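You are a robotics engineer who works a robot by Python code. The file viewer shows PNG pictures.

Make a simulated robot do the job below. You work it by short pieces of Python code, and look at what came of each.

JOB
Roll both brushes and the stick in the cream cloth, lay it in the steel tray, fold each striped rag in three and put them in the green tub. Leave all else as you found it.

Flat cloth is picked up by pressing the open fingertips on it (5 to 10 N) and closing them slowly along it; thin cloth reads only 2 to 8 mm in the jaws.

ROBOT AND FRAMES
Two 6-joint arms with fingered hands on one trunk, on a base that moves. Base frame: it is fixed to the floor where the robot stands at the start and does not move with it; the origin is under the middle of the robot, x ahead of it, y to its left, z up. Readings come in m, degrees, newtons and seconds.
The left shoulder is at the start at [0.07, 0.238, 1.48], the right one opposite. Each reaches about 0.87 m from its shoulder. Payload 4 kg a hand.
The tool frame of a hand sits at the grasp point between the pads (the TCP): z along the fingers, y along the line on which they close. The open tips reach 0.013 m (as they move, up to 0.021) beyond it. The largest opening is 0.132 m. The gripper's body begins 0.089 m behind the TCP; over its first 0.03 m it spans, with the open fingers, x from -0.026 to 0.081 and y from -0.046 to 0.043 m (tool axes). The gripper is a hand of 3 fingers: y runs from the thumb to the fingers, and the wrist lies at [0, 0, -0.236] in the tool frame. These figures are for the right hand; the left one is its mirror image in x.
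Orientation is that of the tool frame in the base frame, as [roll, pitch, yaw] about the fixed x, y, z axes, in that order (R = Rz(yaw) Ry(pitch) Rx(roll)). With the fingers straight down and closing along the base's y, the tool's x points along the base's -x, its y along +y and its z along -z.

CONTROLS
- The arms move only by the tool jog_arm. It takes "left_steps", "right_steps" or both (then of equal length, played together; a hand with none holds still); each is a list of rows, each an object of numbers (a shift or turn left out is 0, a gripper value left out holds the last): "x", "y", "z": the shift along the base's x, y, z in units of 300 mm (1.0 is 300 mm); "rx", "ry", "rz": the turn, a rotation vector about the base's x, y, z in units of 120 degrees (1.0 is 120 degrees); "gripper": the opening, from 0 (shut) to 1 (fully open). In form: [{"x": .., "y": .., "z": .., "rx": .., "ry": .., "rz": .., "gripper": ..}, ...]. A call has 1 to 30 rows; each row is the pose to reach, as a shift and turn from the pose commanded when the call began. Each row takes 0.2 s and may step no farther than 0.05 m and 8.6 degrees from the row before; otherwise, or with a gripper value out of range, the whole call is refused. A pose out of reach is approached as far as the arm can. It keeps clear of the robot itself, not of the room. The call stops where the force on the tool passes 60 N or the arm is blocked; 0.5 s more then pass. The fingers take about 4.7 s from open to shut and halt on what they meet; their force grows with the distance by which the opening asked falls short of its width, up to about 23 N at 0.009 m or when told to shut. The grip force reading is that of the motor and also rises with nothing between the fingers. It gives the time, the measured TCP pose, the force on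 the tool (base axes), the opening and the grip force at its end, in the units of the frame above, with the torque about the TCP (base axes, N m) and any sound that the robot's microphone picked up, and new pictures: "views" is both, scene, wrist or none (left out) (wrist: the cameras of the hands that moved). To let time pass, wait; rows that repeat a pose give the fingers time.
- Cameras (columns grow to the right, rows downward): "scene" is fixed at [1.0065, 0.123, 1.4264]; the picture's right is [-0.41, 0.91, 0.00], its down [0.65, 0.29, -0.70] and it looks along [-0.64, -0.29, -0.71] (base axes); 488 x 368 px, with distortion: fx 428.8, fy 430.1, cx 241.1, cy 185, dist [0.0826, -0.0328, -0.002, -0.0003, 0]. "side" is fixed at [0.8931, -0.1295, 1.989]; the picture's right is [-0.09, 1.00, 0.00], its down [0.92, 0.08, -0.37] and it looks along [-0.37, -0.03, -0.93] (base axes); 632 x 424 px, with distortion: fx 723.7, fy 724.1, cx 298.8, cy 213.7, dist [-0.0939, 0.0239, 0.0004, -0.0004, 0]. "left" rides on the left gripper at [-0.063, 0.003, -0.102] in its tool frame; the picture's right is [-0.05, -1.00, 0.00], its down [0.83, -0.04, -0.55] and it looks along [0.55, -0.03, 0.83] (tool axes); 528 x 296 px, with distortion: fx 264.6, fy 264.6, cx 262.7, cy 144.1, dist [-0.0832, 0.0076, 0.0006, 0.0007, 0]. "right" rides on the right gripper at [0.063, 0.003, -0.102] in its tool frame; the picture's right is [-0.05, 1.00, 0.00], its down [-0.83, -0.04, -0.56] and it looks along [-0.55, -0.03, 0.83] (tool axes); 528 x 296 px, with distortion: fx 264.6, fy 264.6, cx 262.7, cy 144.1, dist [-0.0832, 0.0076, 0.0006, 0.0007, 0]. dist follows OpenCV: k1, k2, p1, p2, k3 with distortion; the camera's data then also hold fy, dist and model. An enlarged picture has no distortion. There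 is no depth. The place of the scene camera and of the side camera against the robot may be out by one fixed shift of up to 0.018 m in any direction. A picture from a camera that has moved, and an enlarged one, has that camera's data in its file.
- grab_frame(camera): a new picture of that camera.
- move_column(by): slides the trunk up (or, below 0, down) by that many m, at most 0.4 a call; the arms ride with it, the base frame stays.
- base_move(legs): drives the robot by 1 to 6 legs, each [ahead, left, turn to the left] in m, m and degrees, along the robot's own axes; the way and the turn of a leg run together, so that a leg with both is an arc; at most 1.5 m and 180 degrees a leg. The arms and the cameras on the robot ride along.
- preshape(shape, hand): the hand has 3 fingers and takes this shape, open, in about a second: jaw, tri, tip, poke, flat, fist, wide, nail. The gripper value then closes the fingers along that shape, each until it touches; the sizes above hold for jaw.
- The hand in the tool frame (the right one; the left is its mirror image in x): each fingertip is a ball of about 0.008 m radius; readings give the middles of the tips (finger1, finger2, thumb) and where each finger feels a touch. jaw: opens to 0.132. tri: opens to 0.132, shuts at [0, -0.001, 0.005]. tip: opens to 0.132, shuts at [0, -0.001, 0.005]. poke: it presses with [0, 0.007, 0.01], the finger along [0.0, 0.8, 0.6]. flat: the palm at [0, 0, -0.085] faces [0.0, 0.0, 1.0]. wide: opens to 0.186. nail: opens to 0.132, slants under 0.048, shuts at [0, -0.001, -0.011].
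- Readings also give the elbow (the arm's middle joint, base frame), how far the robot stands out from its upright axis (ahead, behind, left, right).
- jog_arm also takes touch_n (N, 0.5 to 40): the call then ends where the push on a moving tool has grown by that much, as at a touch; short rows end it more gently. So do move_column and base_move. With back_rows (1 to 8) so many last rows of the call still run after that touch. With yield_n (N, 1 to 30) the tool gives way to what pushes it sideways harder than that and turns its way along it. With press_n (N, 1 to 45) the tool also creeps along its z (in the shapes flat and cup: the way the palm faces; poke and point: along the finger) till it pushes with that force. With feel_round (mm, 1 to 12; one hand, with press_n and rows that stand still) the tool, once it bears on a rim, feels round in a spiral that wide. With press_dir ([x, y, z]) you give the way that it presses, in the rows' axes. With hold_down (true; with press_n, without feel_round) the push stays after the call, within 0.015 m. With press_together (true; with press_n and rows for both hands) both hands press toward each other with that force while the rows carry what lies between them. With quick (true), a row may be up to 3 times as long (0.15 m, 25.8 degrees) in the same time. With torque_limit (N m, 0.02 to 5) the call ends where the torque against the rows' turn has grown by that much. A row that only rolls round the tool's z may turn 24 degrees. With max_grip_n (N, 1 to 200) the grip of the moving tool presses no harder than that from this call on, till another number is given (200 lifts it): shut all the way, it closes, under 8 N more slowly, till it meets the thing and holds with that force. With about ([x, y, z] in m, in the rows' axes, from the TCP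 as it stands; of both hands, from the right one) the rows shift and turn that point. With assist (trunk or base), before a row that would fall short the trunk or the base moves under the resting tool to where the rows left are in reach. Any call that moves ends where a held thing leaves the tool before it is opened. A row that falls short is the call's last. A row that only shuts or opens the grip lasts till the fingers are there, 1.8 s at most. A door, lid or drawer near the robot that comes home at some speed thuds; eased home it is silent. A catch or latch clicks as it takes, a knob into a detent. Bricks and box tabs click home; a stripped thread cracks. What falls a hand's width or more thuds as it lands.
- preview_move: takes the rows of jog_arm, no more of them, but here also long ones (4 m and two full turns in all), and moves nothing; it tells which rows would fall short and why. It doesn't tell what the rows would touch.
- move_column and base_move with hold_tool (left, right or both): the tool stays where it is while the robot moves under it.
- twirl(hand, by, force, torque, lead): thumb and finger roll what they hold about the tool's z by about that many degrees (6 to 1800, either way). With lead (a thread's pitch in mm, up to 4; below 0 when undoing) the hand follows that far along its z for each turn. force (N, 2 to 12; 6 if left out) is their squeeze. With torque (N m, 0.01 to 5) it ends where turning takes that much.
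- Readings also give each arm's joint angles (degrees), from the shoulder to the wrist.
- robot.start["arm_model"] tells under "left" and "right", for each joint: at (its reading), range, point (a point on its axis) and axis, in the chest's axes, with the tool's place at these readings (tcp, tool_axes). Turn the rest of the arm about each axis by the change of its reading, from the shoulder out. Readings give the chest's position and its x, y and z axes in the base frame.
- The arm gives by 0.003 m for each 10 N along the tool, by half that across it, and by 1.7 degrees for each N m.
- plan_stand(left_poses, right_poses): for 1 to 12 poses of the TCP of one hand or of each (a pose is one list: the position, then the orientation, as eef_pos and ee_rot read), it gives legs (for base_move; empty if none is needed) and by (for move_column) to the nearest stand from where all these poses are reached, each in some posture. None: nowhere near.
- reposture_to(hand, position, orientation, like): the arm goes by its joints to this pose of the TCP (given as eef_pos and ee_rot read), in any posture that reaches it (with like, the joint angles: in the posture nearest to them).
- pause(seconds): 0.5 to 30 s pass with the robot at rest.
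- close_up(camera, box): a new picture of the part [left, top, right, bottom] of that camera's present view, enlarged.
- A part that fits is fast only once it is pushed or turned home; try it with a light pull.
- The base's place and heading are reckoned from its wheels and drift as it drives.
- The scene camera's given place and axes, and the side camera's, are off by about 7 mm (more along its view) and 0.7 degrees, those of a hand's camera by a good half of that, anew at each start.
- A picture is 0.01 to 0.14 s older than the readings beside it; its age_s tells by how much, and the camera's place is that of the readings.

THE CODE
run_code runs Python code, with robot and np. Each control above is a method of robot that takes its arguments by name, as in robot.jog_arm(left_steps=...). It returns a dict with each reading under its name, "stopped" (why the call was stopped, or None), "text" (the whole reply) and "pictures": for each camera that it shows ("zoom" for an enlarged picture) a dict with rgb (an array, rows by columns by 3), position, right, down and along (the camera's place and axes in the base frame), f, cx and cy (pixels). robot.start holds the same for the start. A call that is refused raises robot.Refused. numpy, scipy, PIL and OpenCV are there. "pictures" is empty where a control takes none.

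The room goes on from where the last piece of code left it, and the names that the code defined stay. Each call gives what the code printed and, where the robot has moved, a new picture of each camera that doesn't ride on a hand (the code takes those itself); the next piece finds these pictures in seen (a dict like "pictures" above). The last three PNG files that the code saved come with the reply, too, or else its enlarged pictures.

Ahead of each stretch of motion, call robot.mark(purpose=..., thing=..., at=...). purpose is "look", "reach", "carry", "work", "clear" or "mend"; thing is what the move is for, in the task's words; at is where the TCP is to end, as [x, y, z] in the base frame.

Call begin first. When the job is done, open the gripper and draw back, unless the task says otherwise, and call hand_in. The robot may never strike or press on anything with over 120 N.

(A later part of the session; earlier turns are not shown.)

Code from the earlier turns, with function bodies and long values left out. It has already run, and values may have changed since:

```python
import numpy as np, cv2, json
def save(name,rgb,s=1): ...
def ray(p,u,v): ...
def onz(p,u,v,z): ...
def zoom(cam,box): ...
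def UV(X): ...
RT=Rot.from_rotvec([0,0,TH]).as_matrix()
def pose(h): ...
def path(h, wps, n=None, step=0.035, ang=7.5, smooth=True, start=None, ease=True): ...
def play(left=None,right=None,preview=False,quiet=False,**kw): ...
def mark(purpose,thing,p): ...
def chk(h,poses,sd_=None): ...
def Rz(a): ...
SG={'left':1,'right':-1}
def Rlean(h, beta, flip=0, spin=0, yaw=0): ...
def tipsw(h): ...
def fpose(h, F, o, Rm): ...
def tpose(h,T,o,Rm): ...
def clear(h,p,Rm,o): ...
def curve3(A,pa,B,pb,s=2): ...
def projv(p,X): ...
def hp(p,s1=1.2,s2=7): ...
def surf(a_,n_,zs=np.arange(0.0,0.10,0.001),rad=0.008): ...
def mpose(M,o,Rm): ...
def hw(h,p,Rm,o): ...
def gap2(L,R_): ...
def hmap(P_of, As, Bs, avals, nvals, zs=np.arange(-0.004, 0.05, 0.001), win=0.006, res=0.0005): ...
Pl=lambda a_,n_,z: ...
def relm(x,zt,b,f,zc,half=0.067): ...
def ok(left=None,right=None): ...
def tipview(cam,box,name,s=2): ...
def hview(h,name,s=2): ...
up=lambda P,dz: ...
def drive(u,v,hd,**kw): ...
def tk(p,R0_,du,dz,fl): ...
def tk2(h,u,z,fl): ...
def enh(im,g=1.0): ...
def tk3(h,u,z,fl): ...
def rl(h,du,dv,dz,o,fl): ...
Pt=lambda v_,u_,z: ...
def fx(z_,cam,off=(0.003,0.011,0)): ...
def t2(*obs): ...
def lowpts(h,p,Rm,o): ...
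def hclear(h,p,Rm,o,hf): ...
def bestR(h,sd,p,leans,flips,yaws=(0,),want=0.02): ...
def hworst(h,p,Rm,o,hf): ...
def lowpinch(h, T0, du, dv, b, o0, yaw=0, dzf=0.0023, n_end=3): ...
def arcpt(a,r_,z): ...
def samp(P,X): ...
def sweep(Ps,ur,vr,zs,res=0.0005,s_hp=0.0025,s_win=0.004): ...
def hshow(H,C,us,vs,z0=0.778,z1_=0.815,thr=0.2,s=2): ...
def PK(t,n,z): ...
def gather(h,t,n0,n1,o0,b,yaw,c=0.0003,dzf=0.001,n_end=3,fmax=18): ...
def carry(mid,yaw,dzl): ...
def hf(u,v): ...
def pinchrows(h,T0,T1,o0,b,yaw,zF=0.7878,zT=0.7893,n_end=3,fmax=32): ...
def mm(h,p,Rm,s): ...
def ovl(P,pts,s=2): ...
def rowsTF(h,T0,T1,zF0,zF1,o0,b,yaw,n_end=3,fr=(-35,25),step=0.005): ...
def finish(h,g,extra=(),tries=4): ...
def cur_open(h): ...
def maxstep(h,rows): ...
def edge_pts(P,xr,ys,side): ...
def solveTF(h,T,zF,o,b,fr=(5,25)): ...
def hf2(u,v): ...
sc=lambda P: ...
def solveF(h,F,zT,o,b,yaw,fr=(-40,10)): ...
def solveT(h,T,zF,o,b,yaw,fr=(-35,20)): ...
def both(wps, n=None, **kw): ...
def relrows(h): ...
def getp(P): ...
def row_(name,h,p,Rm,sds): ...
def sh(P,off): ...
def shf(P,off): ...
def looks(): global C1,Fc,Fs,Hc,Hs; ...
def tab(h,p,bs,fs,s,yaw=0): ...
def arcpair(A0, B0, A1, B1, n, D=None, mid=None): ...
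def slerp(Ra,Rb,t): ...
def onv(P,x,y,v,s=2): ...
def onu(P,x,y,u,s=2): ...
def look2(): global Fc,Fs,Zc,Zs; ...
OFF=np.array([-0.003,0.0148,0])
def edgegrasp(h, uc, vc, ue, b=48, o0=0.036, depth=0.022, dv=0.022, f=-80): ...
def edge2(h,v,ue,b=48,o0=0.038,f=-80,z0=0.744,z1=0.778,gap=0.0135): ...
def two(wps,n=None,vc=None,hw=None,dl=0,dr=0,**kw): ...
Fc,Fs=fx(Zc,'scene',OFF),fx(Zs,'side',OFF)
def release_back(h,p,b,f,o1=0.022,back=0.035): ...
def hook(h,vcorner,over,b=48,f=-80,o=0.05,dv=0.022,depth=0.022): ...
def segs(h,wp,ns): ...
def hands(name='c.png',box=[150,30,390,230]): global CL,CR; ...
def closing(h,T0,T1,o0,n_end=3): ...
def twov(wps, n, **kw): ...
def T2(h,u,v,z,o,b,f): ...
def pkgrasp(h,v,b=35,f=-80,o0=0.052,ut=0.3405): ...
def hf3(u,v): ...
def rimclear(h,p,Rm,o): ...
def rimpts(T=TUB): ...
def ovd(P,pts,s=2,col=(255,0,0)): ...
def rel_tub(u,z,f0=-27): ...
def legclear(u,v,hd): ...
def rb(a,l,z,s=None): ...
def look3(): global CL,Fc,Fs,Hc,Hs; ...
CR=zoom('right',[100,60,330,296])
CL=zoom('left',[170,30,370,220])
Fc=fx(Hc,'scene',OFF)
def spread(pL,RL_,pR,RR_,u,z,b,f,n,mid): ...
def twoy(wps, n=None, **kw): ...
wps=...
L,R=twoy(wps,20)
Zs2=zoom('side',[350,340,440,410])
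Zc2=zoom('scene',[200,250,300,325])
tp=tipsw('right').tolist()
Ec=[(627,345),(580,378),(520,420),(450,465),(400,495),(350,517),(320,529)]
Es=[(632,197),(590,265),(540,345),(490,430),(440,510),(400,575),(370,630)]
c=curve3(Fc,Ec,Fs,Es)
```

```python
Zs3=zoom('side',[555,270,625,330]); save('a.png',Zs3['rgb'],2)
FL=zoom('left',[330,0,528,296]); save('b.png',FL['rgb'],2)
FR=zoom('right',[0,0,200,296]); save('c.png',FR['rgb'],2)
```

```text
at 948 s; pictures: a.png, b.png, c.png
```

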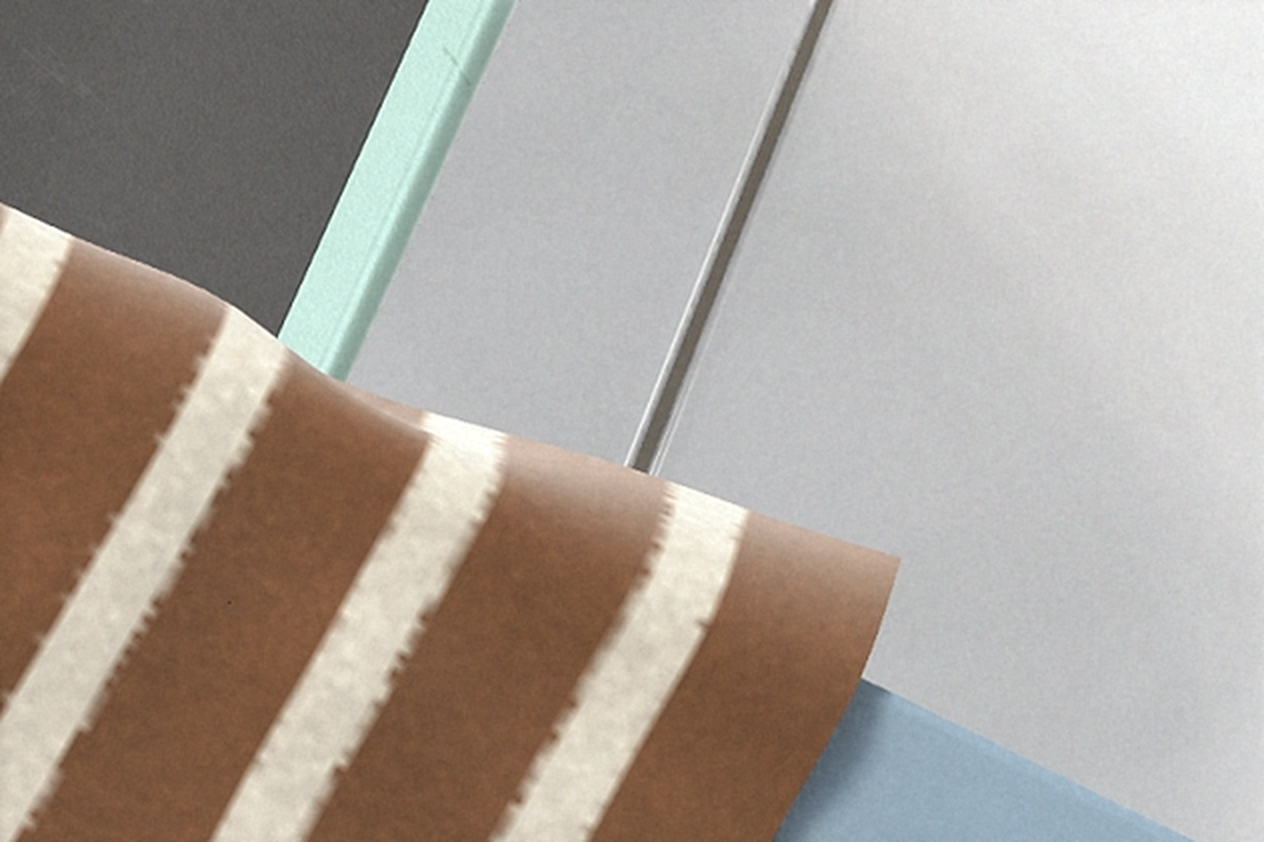

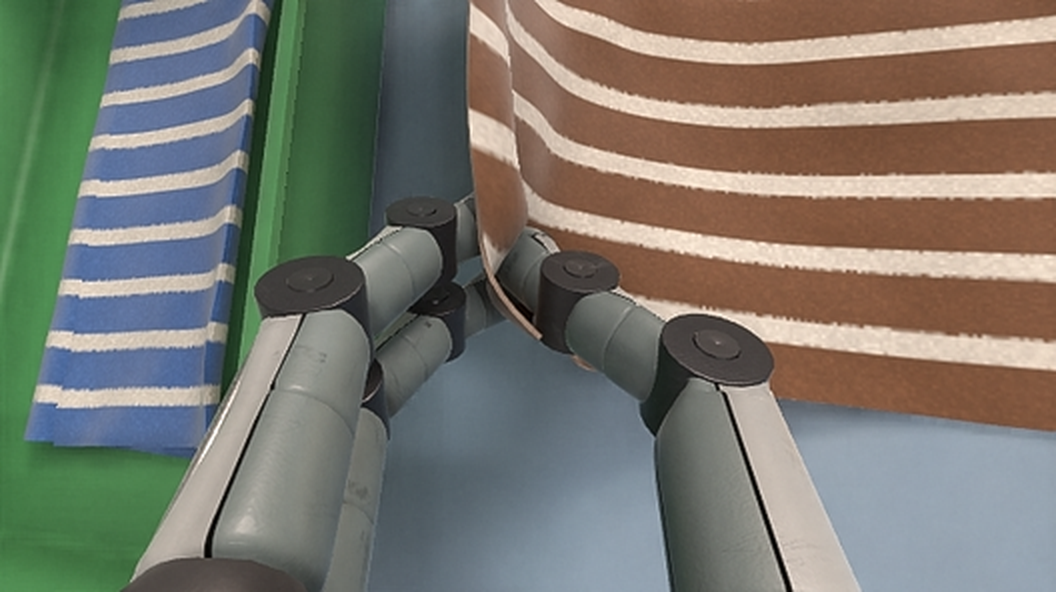

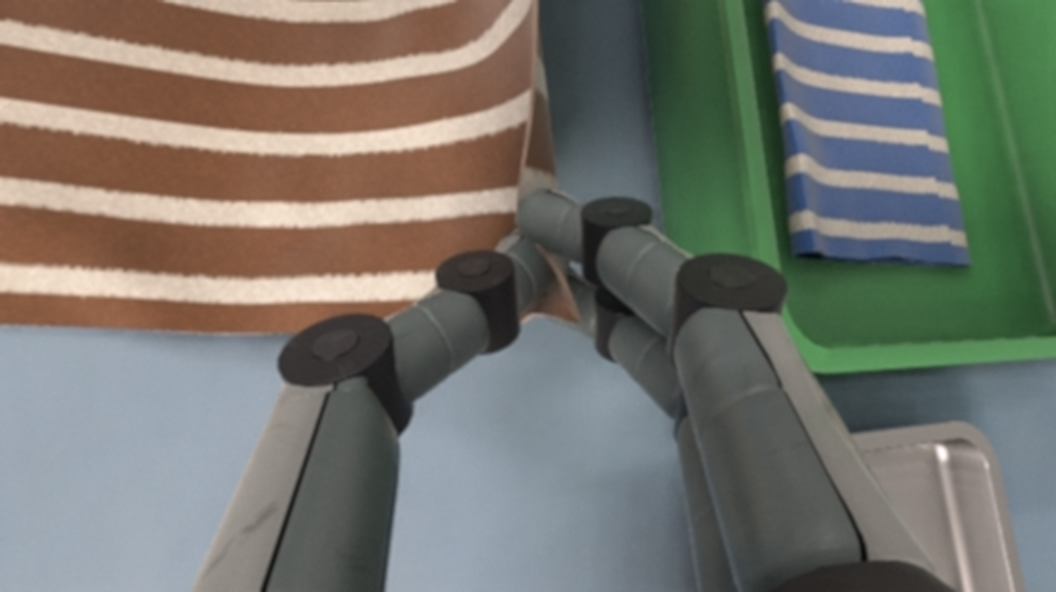

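```python
Zs4=zoom('side',[385,345,525,424]); Zc4=zoom('scene',[235,275,355,368]); Gs,Gc=fx(Zs4,'side',OFF),fx(Zc4,'scene',OFF)
save('a.png',Zs4['rgb'],2); save('b.png',Zc4['rgb'],2)
for a,b in [((365,599),(495,732)),((412,638),(558,766)),((460,679),(622,797)),((509,718),(690,825))]: print(t2((Fc,*a),(Fs,*b)))
print('left top edge', [UV(onu(CL,x/2,y/2,0.625)).round(3) for x,y in [(482,20),(484,100),(490,200),(505,270),(557,340)]] if 'onu' in globals() else '')
```

```text
(array([0.6437, 0.3534, 0.8685]), array([0.0014, 0.0014]))
(array([0.6441, 0.3828, 0.8733]), array([0.0007, 0.0007]))
(array([0.6436, 0.4112, 0.8768]), array([0.0008, 0.0008]))
(array([0.643 , 0.439 , 0.8841]), array([0.0019, 0.0019]))
left top edge [array([0.36 , 0.739, 0.946]), array([0.359, 0.742, 0.946]), array([0.358, 0.744, 0.945]), array([0.357, 0.746, 0.944]), array([0.356, 0.748, 0.941])]
at 948 s; pictures: a.png, b.png
```

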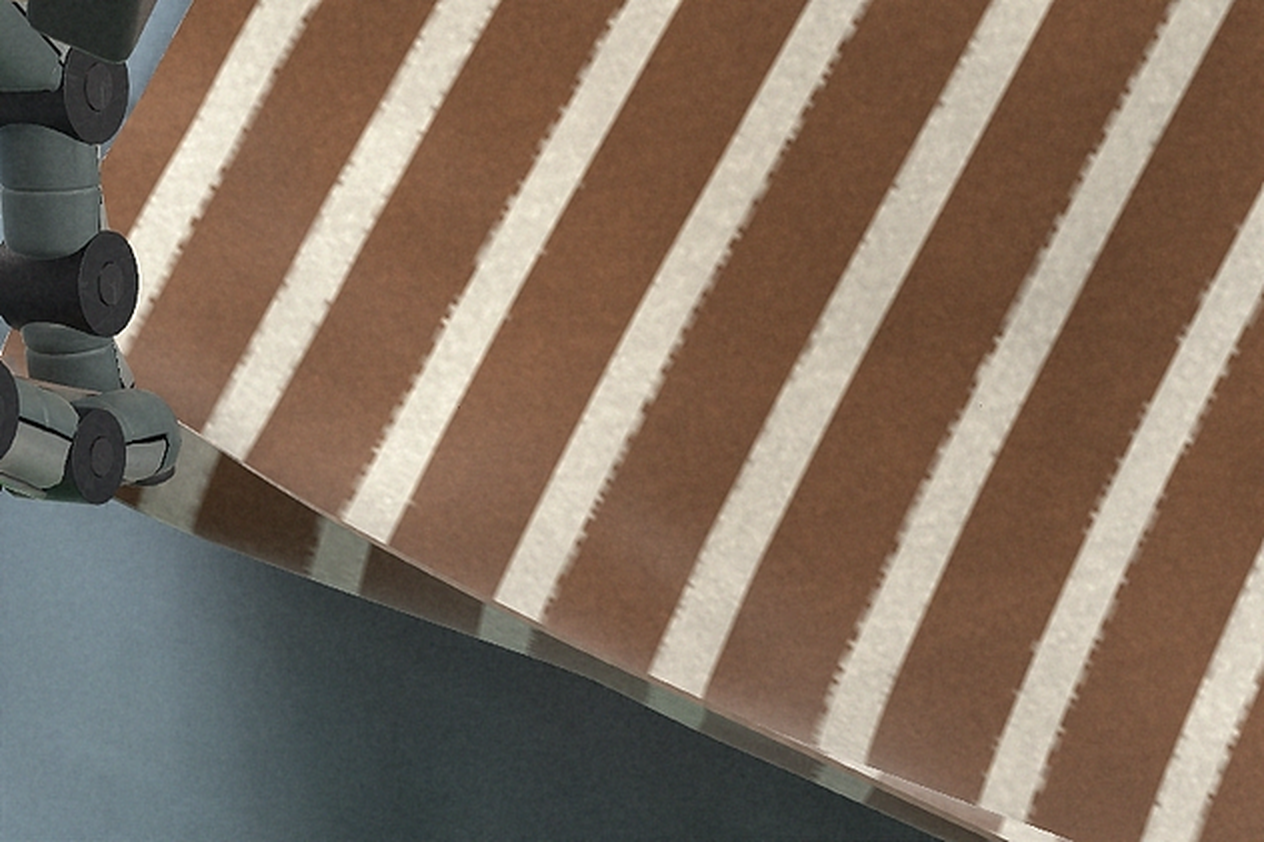

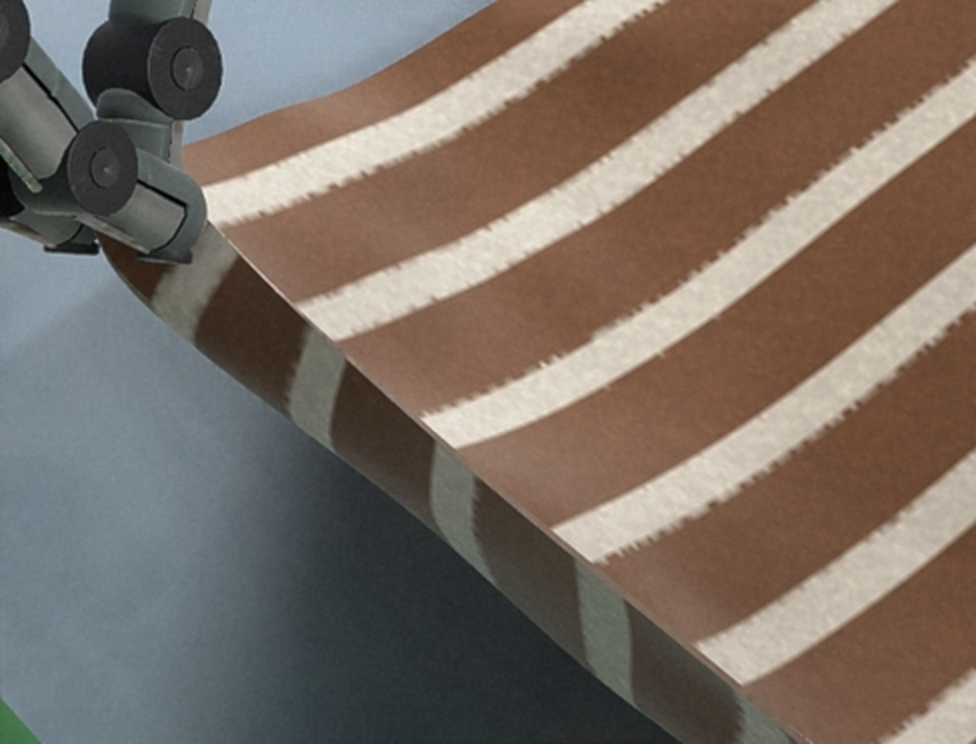

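```python
yw=-4.8; ax=Rz(yw)@np.array([1,0,0.]); lt=Rz(yw)@np.array([0,1,0.]); pR0=pose('right')[0]
def wpair(u,z,b,f,al,g=0,w=0.227,d=0.03,y=yw):
    pr=pR0+ax*(u-pR0[0])/ax[0]; pr[2]=z
    pl=pr+w*lt-d*(ax*np.cos(np.radians(al))+np.array([0,0,np.sin(np.radians(al))]))
    return (pl,Rz(y)@Rlean('left',b,f),g),(pr,Rz(y)@Rlean('right',b,f),g)
W_=[wpair(0.632,0.895,44,-22,62,y=-2),wpair(0.578,0.905,44,-30,100),wpair(0.518,0.868,45,-40,140),wpair(0.471,0.814,45,-50,180),wpair(0.460,0.8178,45,-57,180)]
L=segs('left',[w[0] for w in W_],[3,3,4,4,2]); R=segs('right',[w[1] for w in W_],[3,3,4,4,2])
print(chk('left',L),chk('right',R),maxstep('left',L),maxstep('right',R),[round(clear('left',p,Rm,0)*1000,1) for p,Rm,g in L[-5:]],[round(np.linalg.norm(a[0]-b[0]),3) for a,b in zip(L,R)])
mark('work','brown striped rag',[0.485,0.43,0.818])
r=play(L,R)
look2(); hands(box=[60,0,470,296])
```

```text
(0.053, 'far', 0) (0.049, 'far', 0) (0.0133, 3.5) (0.0184, 3.5) [31.8, 21.1, 10.4, 9.5, 8.6] [np.float64(0.229), np.float64(0.229), np.float64(0.229), np.float64(0.229), np.float64(0.229), np.float64(0.229), np.float64(0.229), np.float64(0.229), np.float64(0.229), np.float64(0.229), np.float64(0.229), np.float64(0.229), np.float64(0.229), np.float64(0.229), np.float64(0.229), np.float64(0.229)]
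left uvz [0.5083 0.543  0.8177] z [ 0.54 -0.75 -0.38] y [ 0.54 -0.04  0.84] open 0.0 gf 16.8 F [2.2 0.1 2.9] q [-7.9, 10.1, 0.0, 81.9, 83.9, -52.2, -68.7]
right uvz [0.46   0.3189 0.8178] z [ 0.65  0.66 -0.39] y [ 0.54 -0.05  0.84] open 0.0 gf 16.1 F [-1.8 -0.7 -0.7] q [-19.9, 2.2, 0.0, 93.2, 76.6, -43.3, -65.9]
t 951.2 stopped None chest [0.027 0.418 1.34 ] base [0.1939, 0.3708, -24.3]
  | left joints allow a turn about the tool's z of: [100.0, -240.0]
  | right joints allow a turn about the tool's z of: [230.0, -100.0]
at 951 s; pictures: scene, side, a.png, b.png, c.png
```

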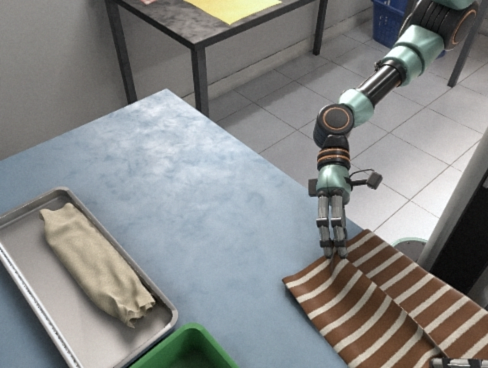

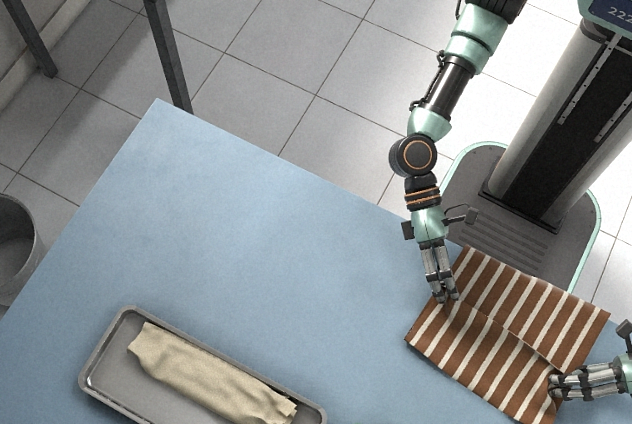

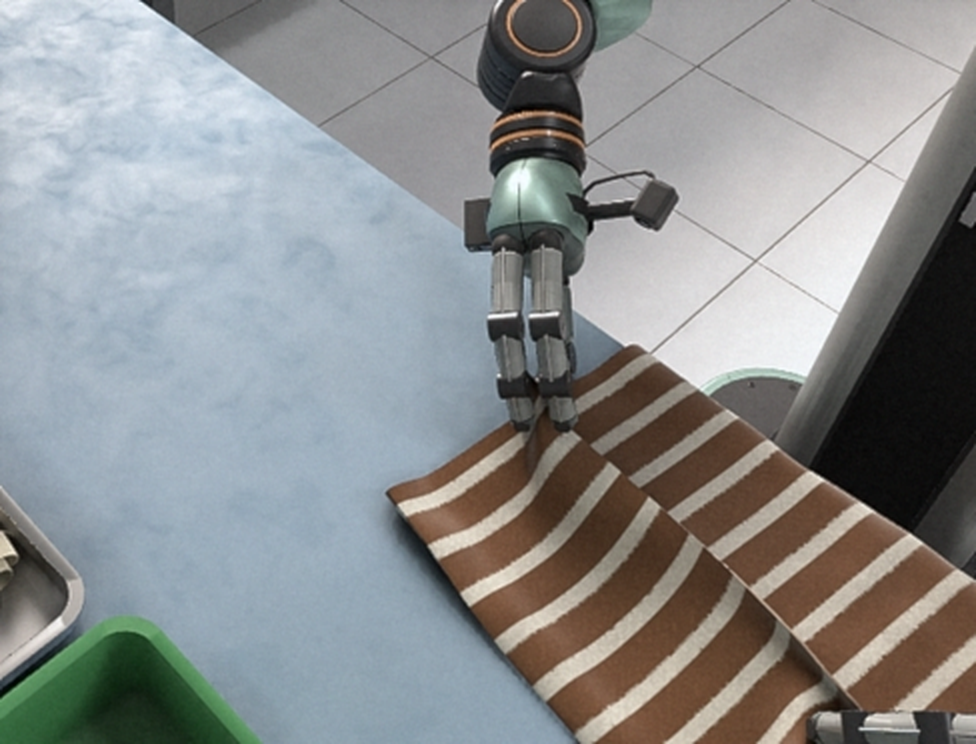

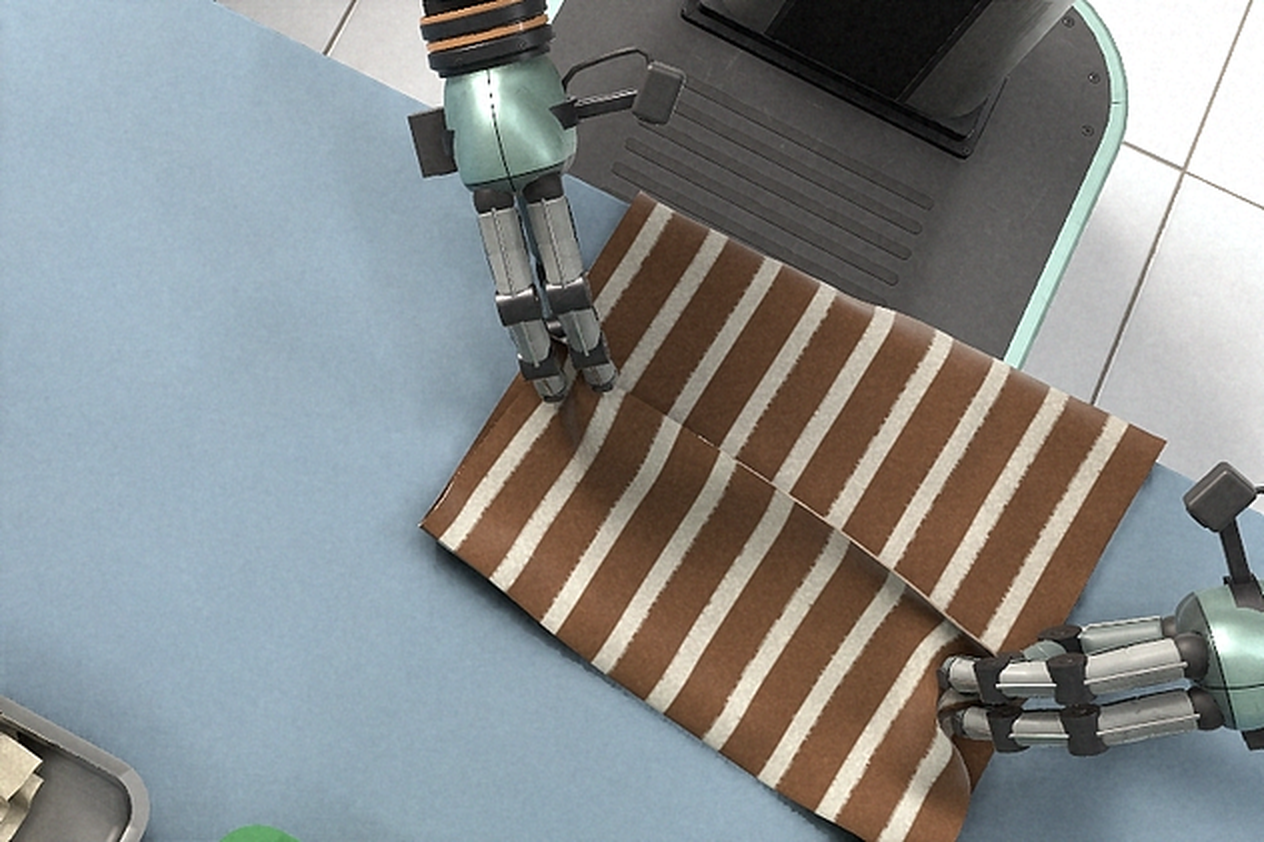

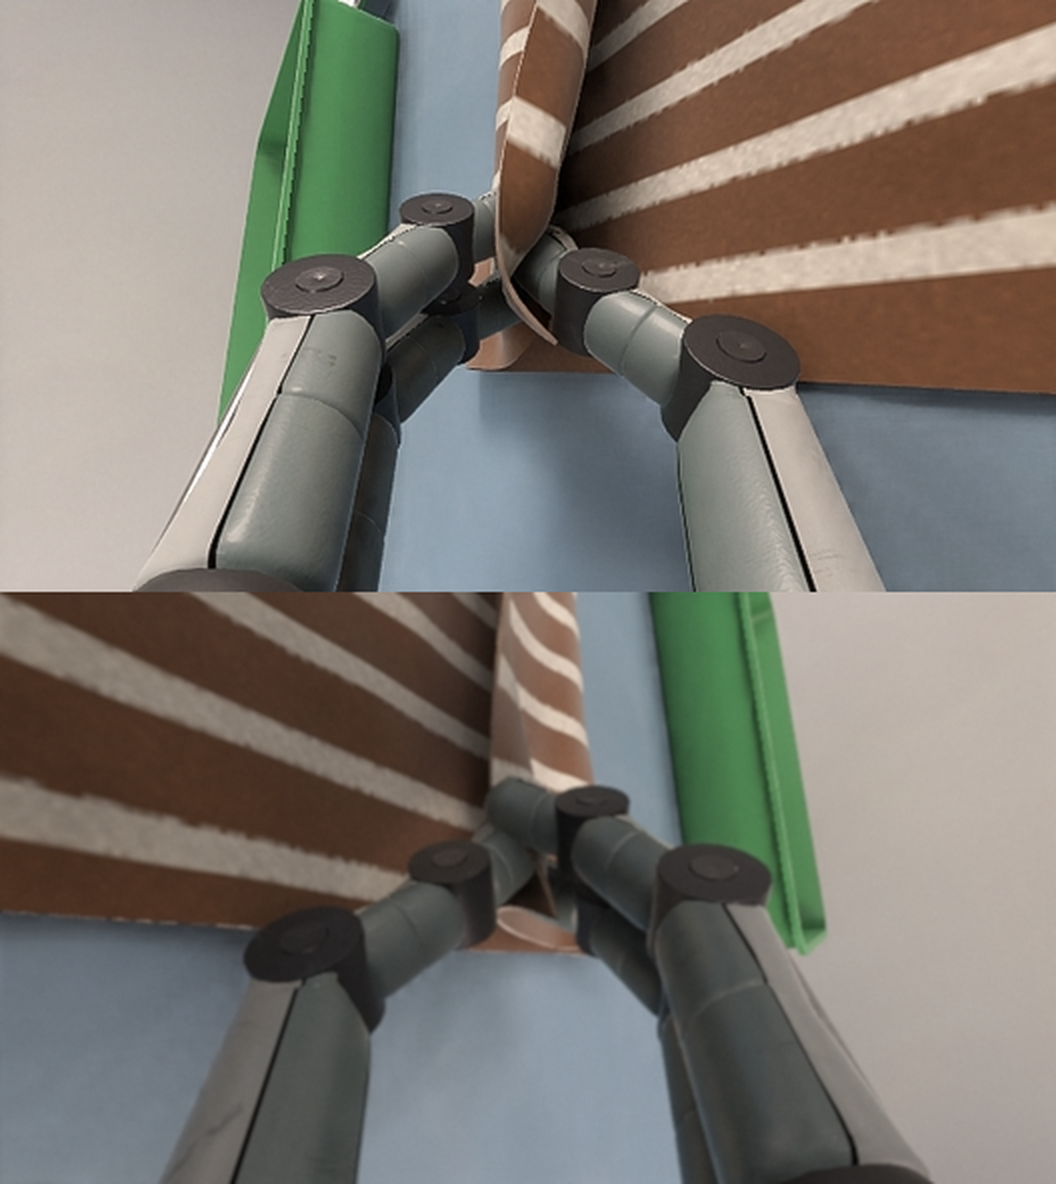

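```python
print('fold',[UV(onz(Fs,x/2,y/2,0.788)).round(3) for x,y in [(420,523),(600,668),(768,788),(868,842)]])
for a,b in [((612,470),(672,418)),((650,503),(727,453)),((693,540),(783,490)),((735,580),(840,533)),((782,625),(895,575)),((830,682),(947,618))]: print(t2((Fc,*a),(Fs,*b)))
print('right edge',[UV(onz(Fs,x/2,y/2,0.782)).round(3) for x,y in [(640,192),(590,272),(500,400)]])
print('left edge',[UV(onz(Fs,x/2,y/2,0.782)).round(3) for x,y in [(1167,441),(1157,462),(1070,615),(985,770)]])
```

```text
fold [array([0.555, 0.289, 0.788]), array([0.577, 0.392, 0.788]), array([0.59 , 0.481, 0.788]), array([0.59 , 0.53 , 0.788])]
(array([0.4588, 0.3713, 0.8074]), array([0.0012, 0.0012]))
(array([0.464 , 0.4   , 0.8127]), array([0.0014, 0.0014]))
(array([0.4687, 0.4296, 0.8163]), array([0.0009, 0.0009]))
(array([0.4775, 0.459 , 0.8244]), array([0.0009, 0.0009]))
(array([0.4838, 0.4883, 0.827 ]), array([0., 0.]))
(array([0.4872, 0.519 , 0.8175]), array([0.0009, 0.0009]))
right edge [array([0.35 , 0.315, 0.782]), array([0.4  , 0.31 , 0.782]), array([0.481, 0.298, 0.782])]
left edge [array([0.346, 0.589, 0.782]), array([0.358, 0.588, 0.782]), array([0.447, 0.576, 0.782]), array([0.533, 0.567, 0.782])]
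at 951 s; pictures: none, as the robot has not moved
```

```python
UEr=0.355
def relrows(h,o1=0.022):
    p,Rm=pose(h); T0=p-tpose(h,np.zeros(3),0,Rm); rows=[]
    for i in range(4):
        o=o1*(i+1)/4; rows.append((tpose(h,T0+[0,0,0.0005*(i+1)],o,Rm),Rm,o/.132))
    return rows,T0,Rm
def TT(h,T,o,Rm): return (tpose(h,T,o,Rm),Rm,o/.132)
def seq(h,start,wp,ns):
    rows=[]; st=start[:2]; g0=start[2]
    for w,n in zip(wp,ns):
        rr=path(h,[w],n,start=st,ease=False,smooth=False)
        rows+=[(p,Rm,g0+(w[2]-g0)*(i+1)/n) for i,(p,Rm,g) in enumerate(rr)]; st=w[:2]; g0=w[2]
    return rows
A={}
for h in ('left','right'):
    rows,T0,Rm=relrows(h); s=SG[h]
    if h=='left':
        wp=[TT(h,T0+[-0.03,0.014,0.004],0.026,Rm),TT(h,T0+[-0.075,0.028,0.012],0.034,Rm),T2(h,0.345,0.57,0.825,0.045,46,-57),T2(h,0.312,0.565,0.79,0.045,46,-55),T2(h,0.308,0.563,0.765,0.045,46,-54)]
    else:
        wp=[TT(h,T0+[-0.022,-0.010,0.003],0.026,Rm),TT(h,T0+[-0.055,-0.018,0.010],0.034,Rm),T2(h,0.345,0.298,0.82,0.045,46,-66),T2(h,0.315,0.296,0.79,0.05,48,-76),T2(h,0.312,0.296,0.762,0.05,48,-80)]
    A[h]=rows+seq(h,rows[-1],wp,[2,2,3,2,2])
    print(h,chk(h,A[h]),maxstep(h,A[h]),[round(clear(h,p+[0.006,0,0],Rm,g*.132)*1000) for p,Rm,g in A[h]])
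mark('clear','brown striped rag',[0.33,0.43,0.79])
r=play(A['left'],A['right'])
look2(); hands(box=[100,30,430,296])
```

```text
left (0.068, 'ring', 10) (0.0277, 1.23) [10, 11, 13, 14, 16, 17, 22, 27, 29, 33, 35, 27, 33, 33, 20]
right (0.075, 'abd', 0) (0.0218, 5.1) [10, 12, 13, 15, 15, 16, 21, 25, 26, 29, 30, 25, 30, 31, 32]
left uvz [0.3248 0.5652 0.7929] z [ 0.56 -0.72 -0.41] y [0.59 0.   0.81] open 0.0453 gf 0.1 F [2.  0.3 3. ] q [-37.3, 15.2, 0.0, 96.6, 100.6, -44.1, -82.7]
right uvz [0.3153 0.2936 0.7962] z [ 0.66  0.74 -0.12] y [ 0.17 -0.    0.98] open 0.0487 gf 0.0 F [-2.2 -1.5 -0.4] q [-33.1, 8.5, 0.0, 80.7, 123.5, -56.9, -129.6]
t 954.6 stopped None chest [0.026 0.417 1.34 ] base [0.1939, 0.3708, -24.3]
  | left joints allow a turn about the tool's z of: [90.0, -250.0]
  | right joints allow a turn about the tool's z of: [300.0, -40.0]
at 955 s; pictures: scene, side, a.png, b.png, c.png
```

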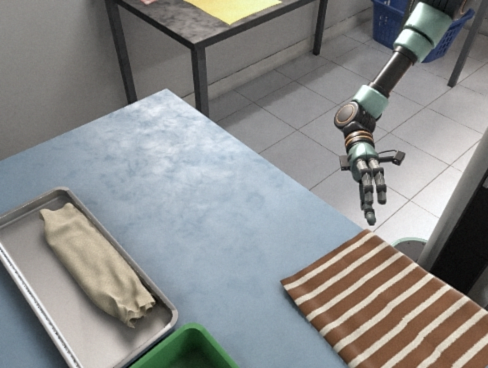

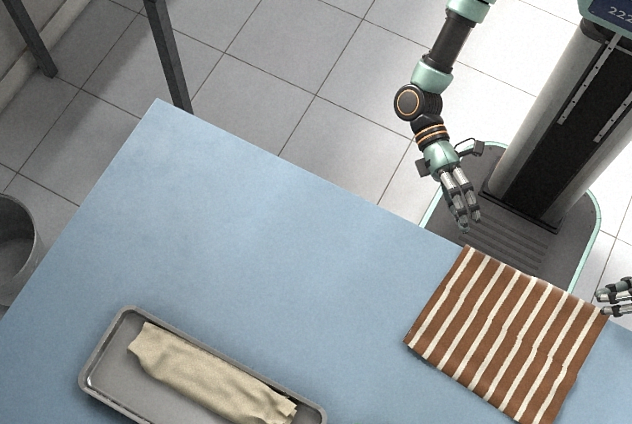

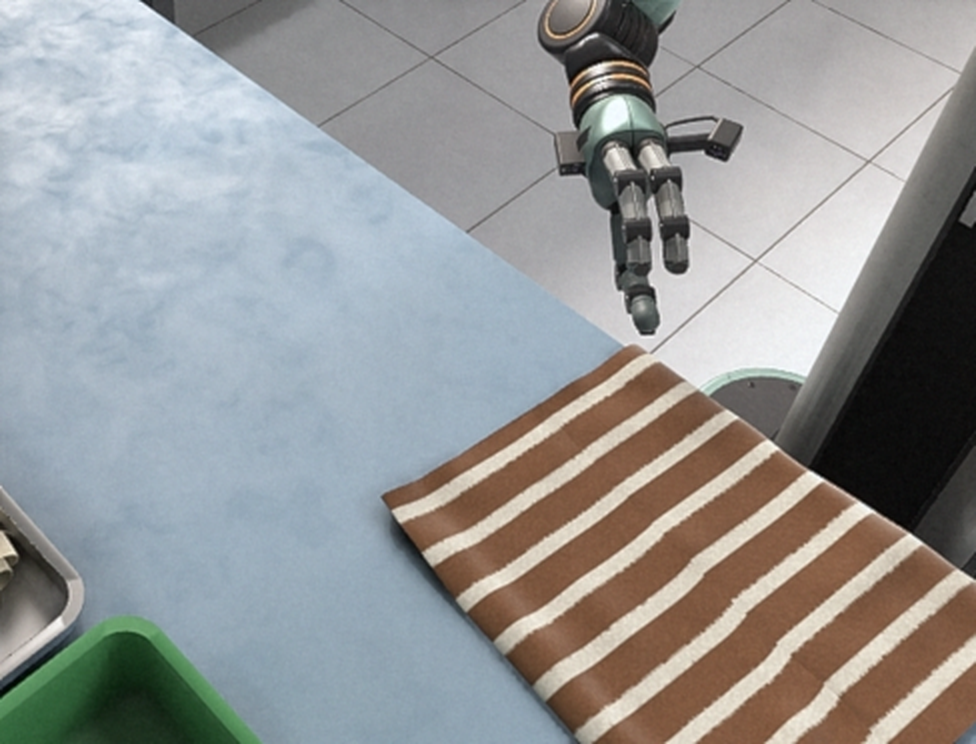

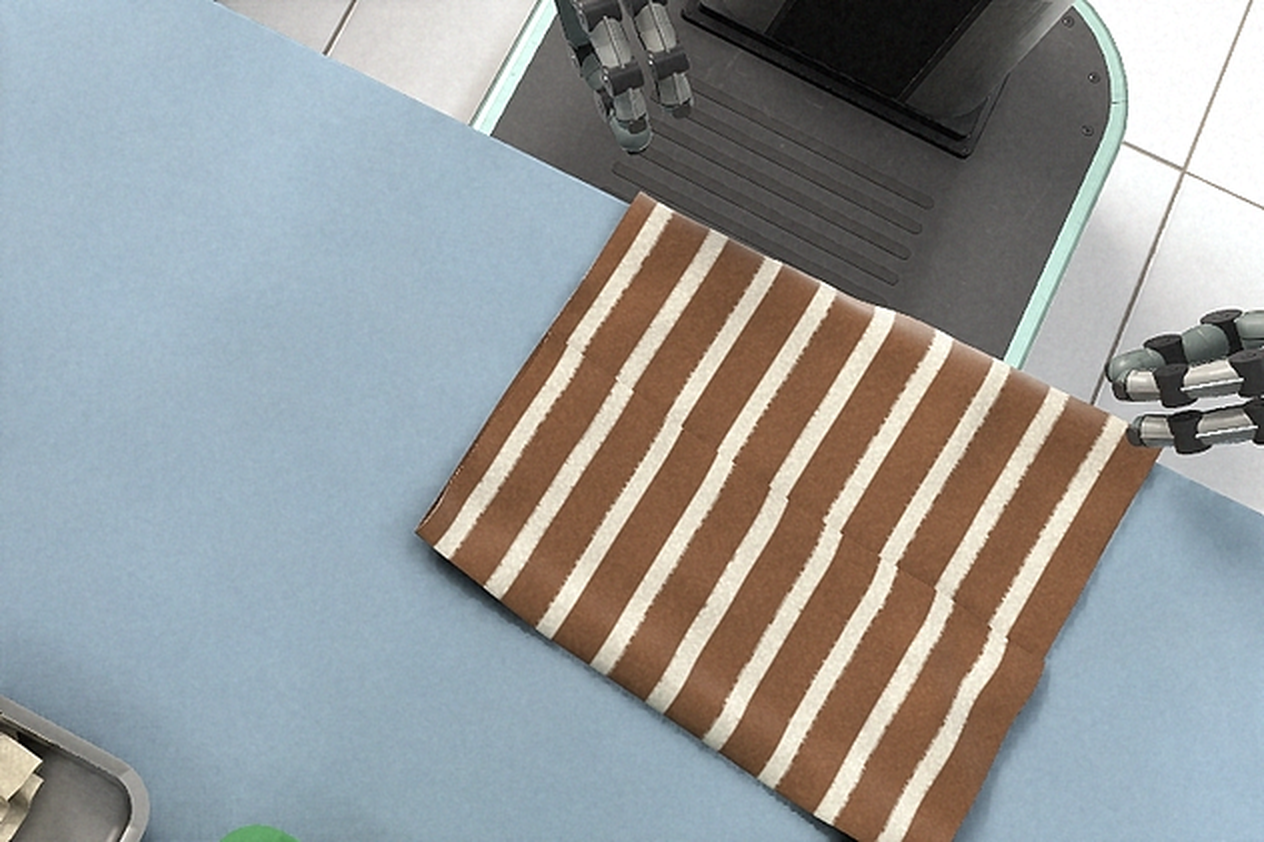

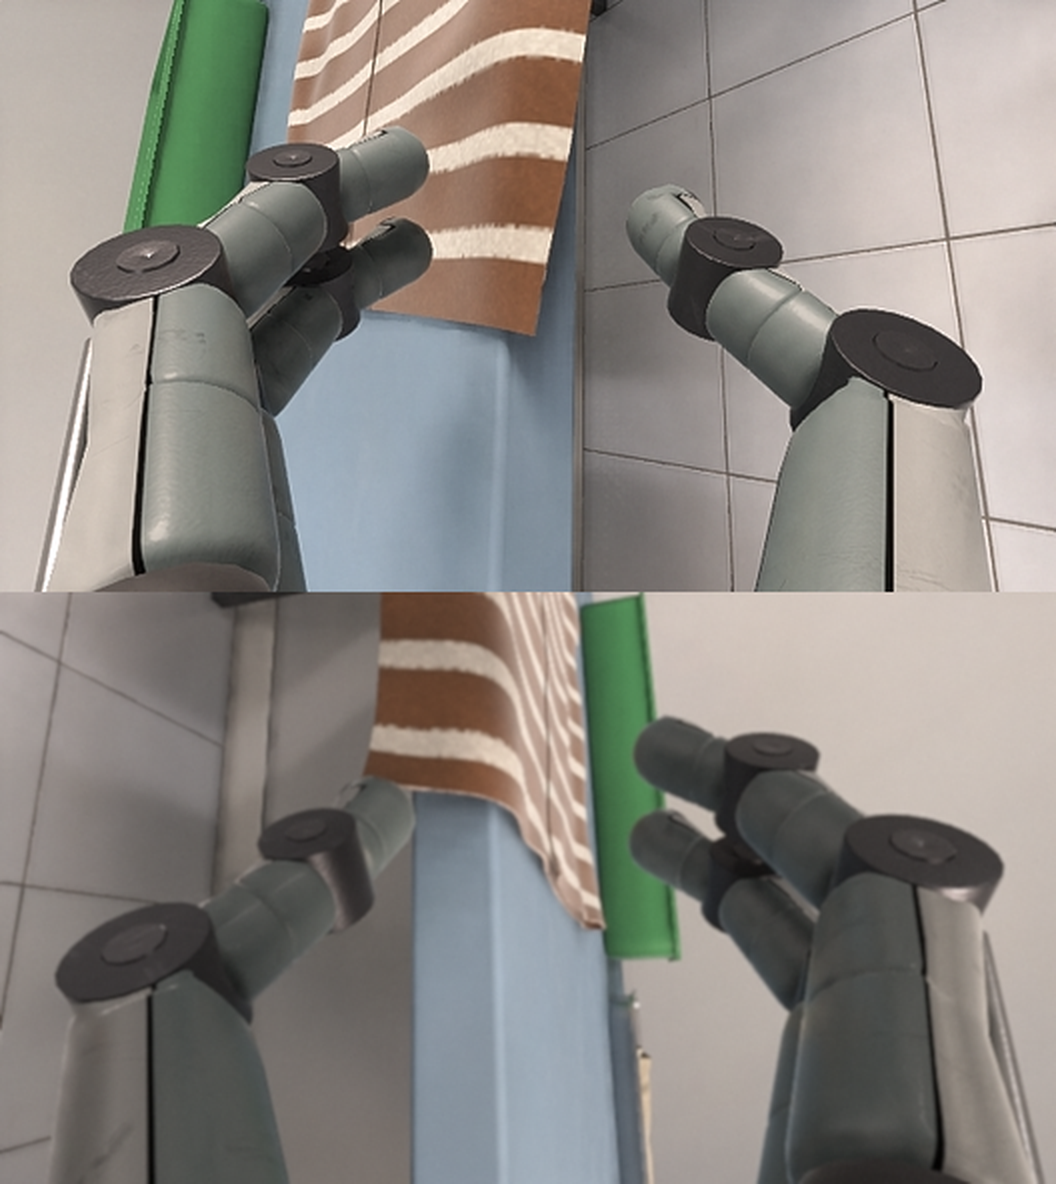

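```python
def onU(P,x,y,u):
    o,w=ray(P,x/2,y/2); o=UV(o); w=RT.T@w; return (o+w*(u-o[0])/w[0]).round(4)
def onV(P,x,y,v):
    o,w=ray(P,x/2,y/2); o=UV(o); w=RT.T@w; return (o+w*(v-o[1])/w[1]).round(4)
def onZ(P,x,y,z): return UV(onz(P,x/2,y/2,z)).round(4)
print('L top',onZ(CL,502,400,0.7795),onZ(CL,497,560,0.7795),'bottom',onZ(CL,573,400,0.75),onU(CL,573,400,0.355))
print('R top',onU(CR,494,300,0.355),onU(CR,503,560,0.355),'bottom',onU(CR,414,300,0.355),onZ(CR,414,300,0.75))
print('L corner',t2((CL,535,336),(Fs,1167,441)),'stripes',onU(CL,547,262,0.341),onU(CL,568,163,0.34),onU(CL,582,62,0.34))
print('R corner',onU(CR,366,775-592,0.345),onU(CR,376,665-592,0.345),onU(CR,381,595-592,0.345))
print('flap edge',[onZ(Fs,x,y,0.784) for x,y in [(562,335),(690,432),(840,532),(1045,660)]])
print('fold',[onZ(Fs,x,y,0.787) for x,y in [(416,532),(600,672),(768,788),(850,842)]])
```

```text
L top [0.3467 0.6021 0.7795] [0.3458 0.6381 0.7795] bottom [0.3525 0.6023 0.75  ] [0.355  0.6025 0.7477]
R top [0.355  0.286  0.7783] [0.355  0.2182 0.779 ] bottom [0.355  0.2877 0.7537] [0.3637 0.2892 0.75  ]
L corner (array([0.3421, 0.5885, 0.7743]), array([0.0025, 0.0025])) stripes [0.341  0.5667 0.7711] [0.34   0.5378 0.7654] [0.34   0.5047 0.7608]
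R corner [0.345  0.3223 0.7422] [0.345  0.3588 0.7443] [0.345  0.3841 0.7453]
flap edge [array([0.437 , 0.3107, 0.784 ]), array([0.452 , 0.3848, 0.784 ]), array([0.4629, 0.4665, 0.784 ]), array([0.4735, 0.5729, 0.784 ])]
fold [array([0.5596, 0.2894, 0.787 ]), array([0.5781, 0.3925, 0.787 ]), array([0.5894, 0.4811, 0.787 ]), array([0.5938, 0.5228, 0.787 ])]
at 955 s; pictures: none, as the robot has not moved
```

```python
from scipy.optimize import least_squares
def solveTF(h,T,Fuz,b):
    def res(x):
        Rm=Rlean(h,b,x[1]); p=tpose(h,T,x[0]/1000,Rm); F=p-fpose(h,np.zeros(3),x[0]/1000,Rm); return [(F[0]-Fuz[0])*1000,(F[2]-Fuz[1])*1000]
    s=least_squares(res,[30,-50]); o=s.x[0]/1000; Rm=Rlean(h,b,s.x[1]); p=tpose(h,T,o,Rm)
    return (p,Rm,o/.132),round(o,4),round(s.x[1],1),(p-fpose(h,np.zeros(3),o,Rm)).round(4)
vL=0.561
P1=solveTF('left',[0.322,vL,0.753],[0.362,0.799],46); P2=solveTF('left',[0.3355,vL,0.754],[0.376,0.798],46); P3=solveTF('left',[0.336,vL,0.766],[0.381,0.7945],46); P4=solveTF('left',[0.336,vL,0.766],[0.381,0.7888],46)
for P in (P1,P2,P3,P4): print(P[1:],chk('left',[P[0]]),round(clear('left',P[0][0]+[0.011,0,0],P[0][1],P[1])*1000,1))
UEr=0.356
wp,BR=hook('right',0.322,0.042,o=0.054)
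R=segs('right',wp,[3,3,3,3,3,3])
cur=pose('left')+(0.045/.132,)
L=seq('left',cur,[P1[0],P2[0],P3[0],P4[0]],[5,4,6,3])
print(len(L),len(R),maxstep('left',L),maxstep('right',R),chk('right',R),[round(clear('right',p+[0.005,0,0],Rm,g*.132)*1000) for p,Rm,g in R],[round(clear('left',p+[0.011,0,0],Rm,g*.132)*1000) for p,Rm,g in L])
```

```text
(np.float64(0.0432), np.float64(-57.8), array([0.362 , 0.5686, 0.799 ])) (0.128, 'sh', 0) 9.5
(np.float64(0.0421), np.float64(-56.3), array([0.376 , 0.5686, 0.798 ])) (0.129, 'ring', 0) 3.7
(np.float64(0.0354), np.float64(-42.4), array([0.381 , 0.5686, 0.7945])) (0.102, 'ring', 0) 3.2
(np.float64(0.0326), np.float64(-37.5), array([0.381 , 0.5686, 0.7888])) (0.1, 'ring', 0) -0.7
18 18 (0.0035, 2.32) (0.014, 0.12) (0.07, 'abd', 8) [29, 25, 16, 13, 6, 5, 4, 4, 4, 3, 3, 5, 2, 3, 4, 5, 7, 8] [19, 16, 14, 12, 9, 9, 9, 7, 4, 4, 4, 4, 4, 3, 3, 3, 1, -1]
at 955 s; pictures: none, as the robot has not moved
```

```python
mark('reach','brown striped rag',[0.35,0.45,0.785])
r=play(L,R); print(tipsw('left').round(4),tipsw('right').round(4),[l for l in r['text'].split('\n') if 'touch' in l])
look2(); hands(box=[150,30,390,230])
```

```text
left uvz [0.3542 0.5639 0.7835] z [ 0.42 -0.72 -0.56] y [ 0.8 -0.   0.6] open 0.0329 gf 0.1 F [1.8 1.  4. ] q [-29.7, 15.5, 0.0, 98.7, 77.5, -51.1, -47.9]
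right uvz [0.3387 0.341  0.7866] z [ 0.66  0.74 -0.12] y [0.17 0.   0.98] open 0.0338 gf 0.0 F [-2.1 -1.6 -0.7] q [-28.7, 1.8, 0.0, 77.6, 116.0, -55.9, -128.7]
t 959.3 stopped None chest [0.026 0.418 1.34 ] base [0.1939, 0.3708, -24.3]
  | left joints allow a turn about the tool's z of: [120.0, -220.0]
  | right joints allow a turn about the tool's z of: [300.0, -40.0]
[[0.3703 0.552  0.8021]
 [0.3815 0.5694 0.7888]
 [0.336  0.5613 0.7654]] [[0.3373 0.352  0.8124]
 [0.355  0.3357 0.8093]
 [0.3371 0.3437 0.7616]] []
at 959 s; pictures: scene, side, a.png, b.png, c.png
```

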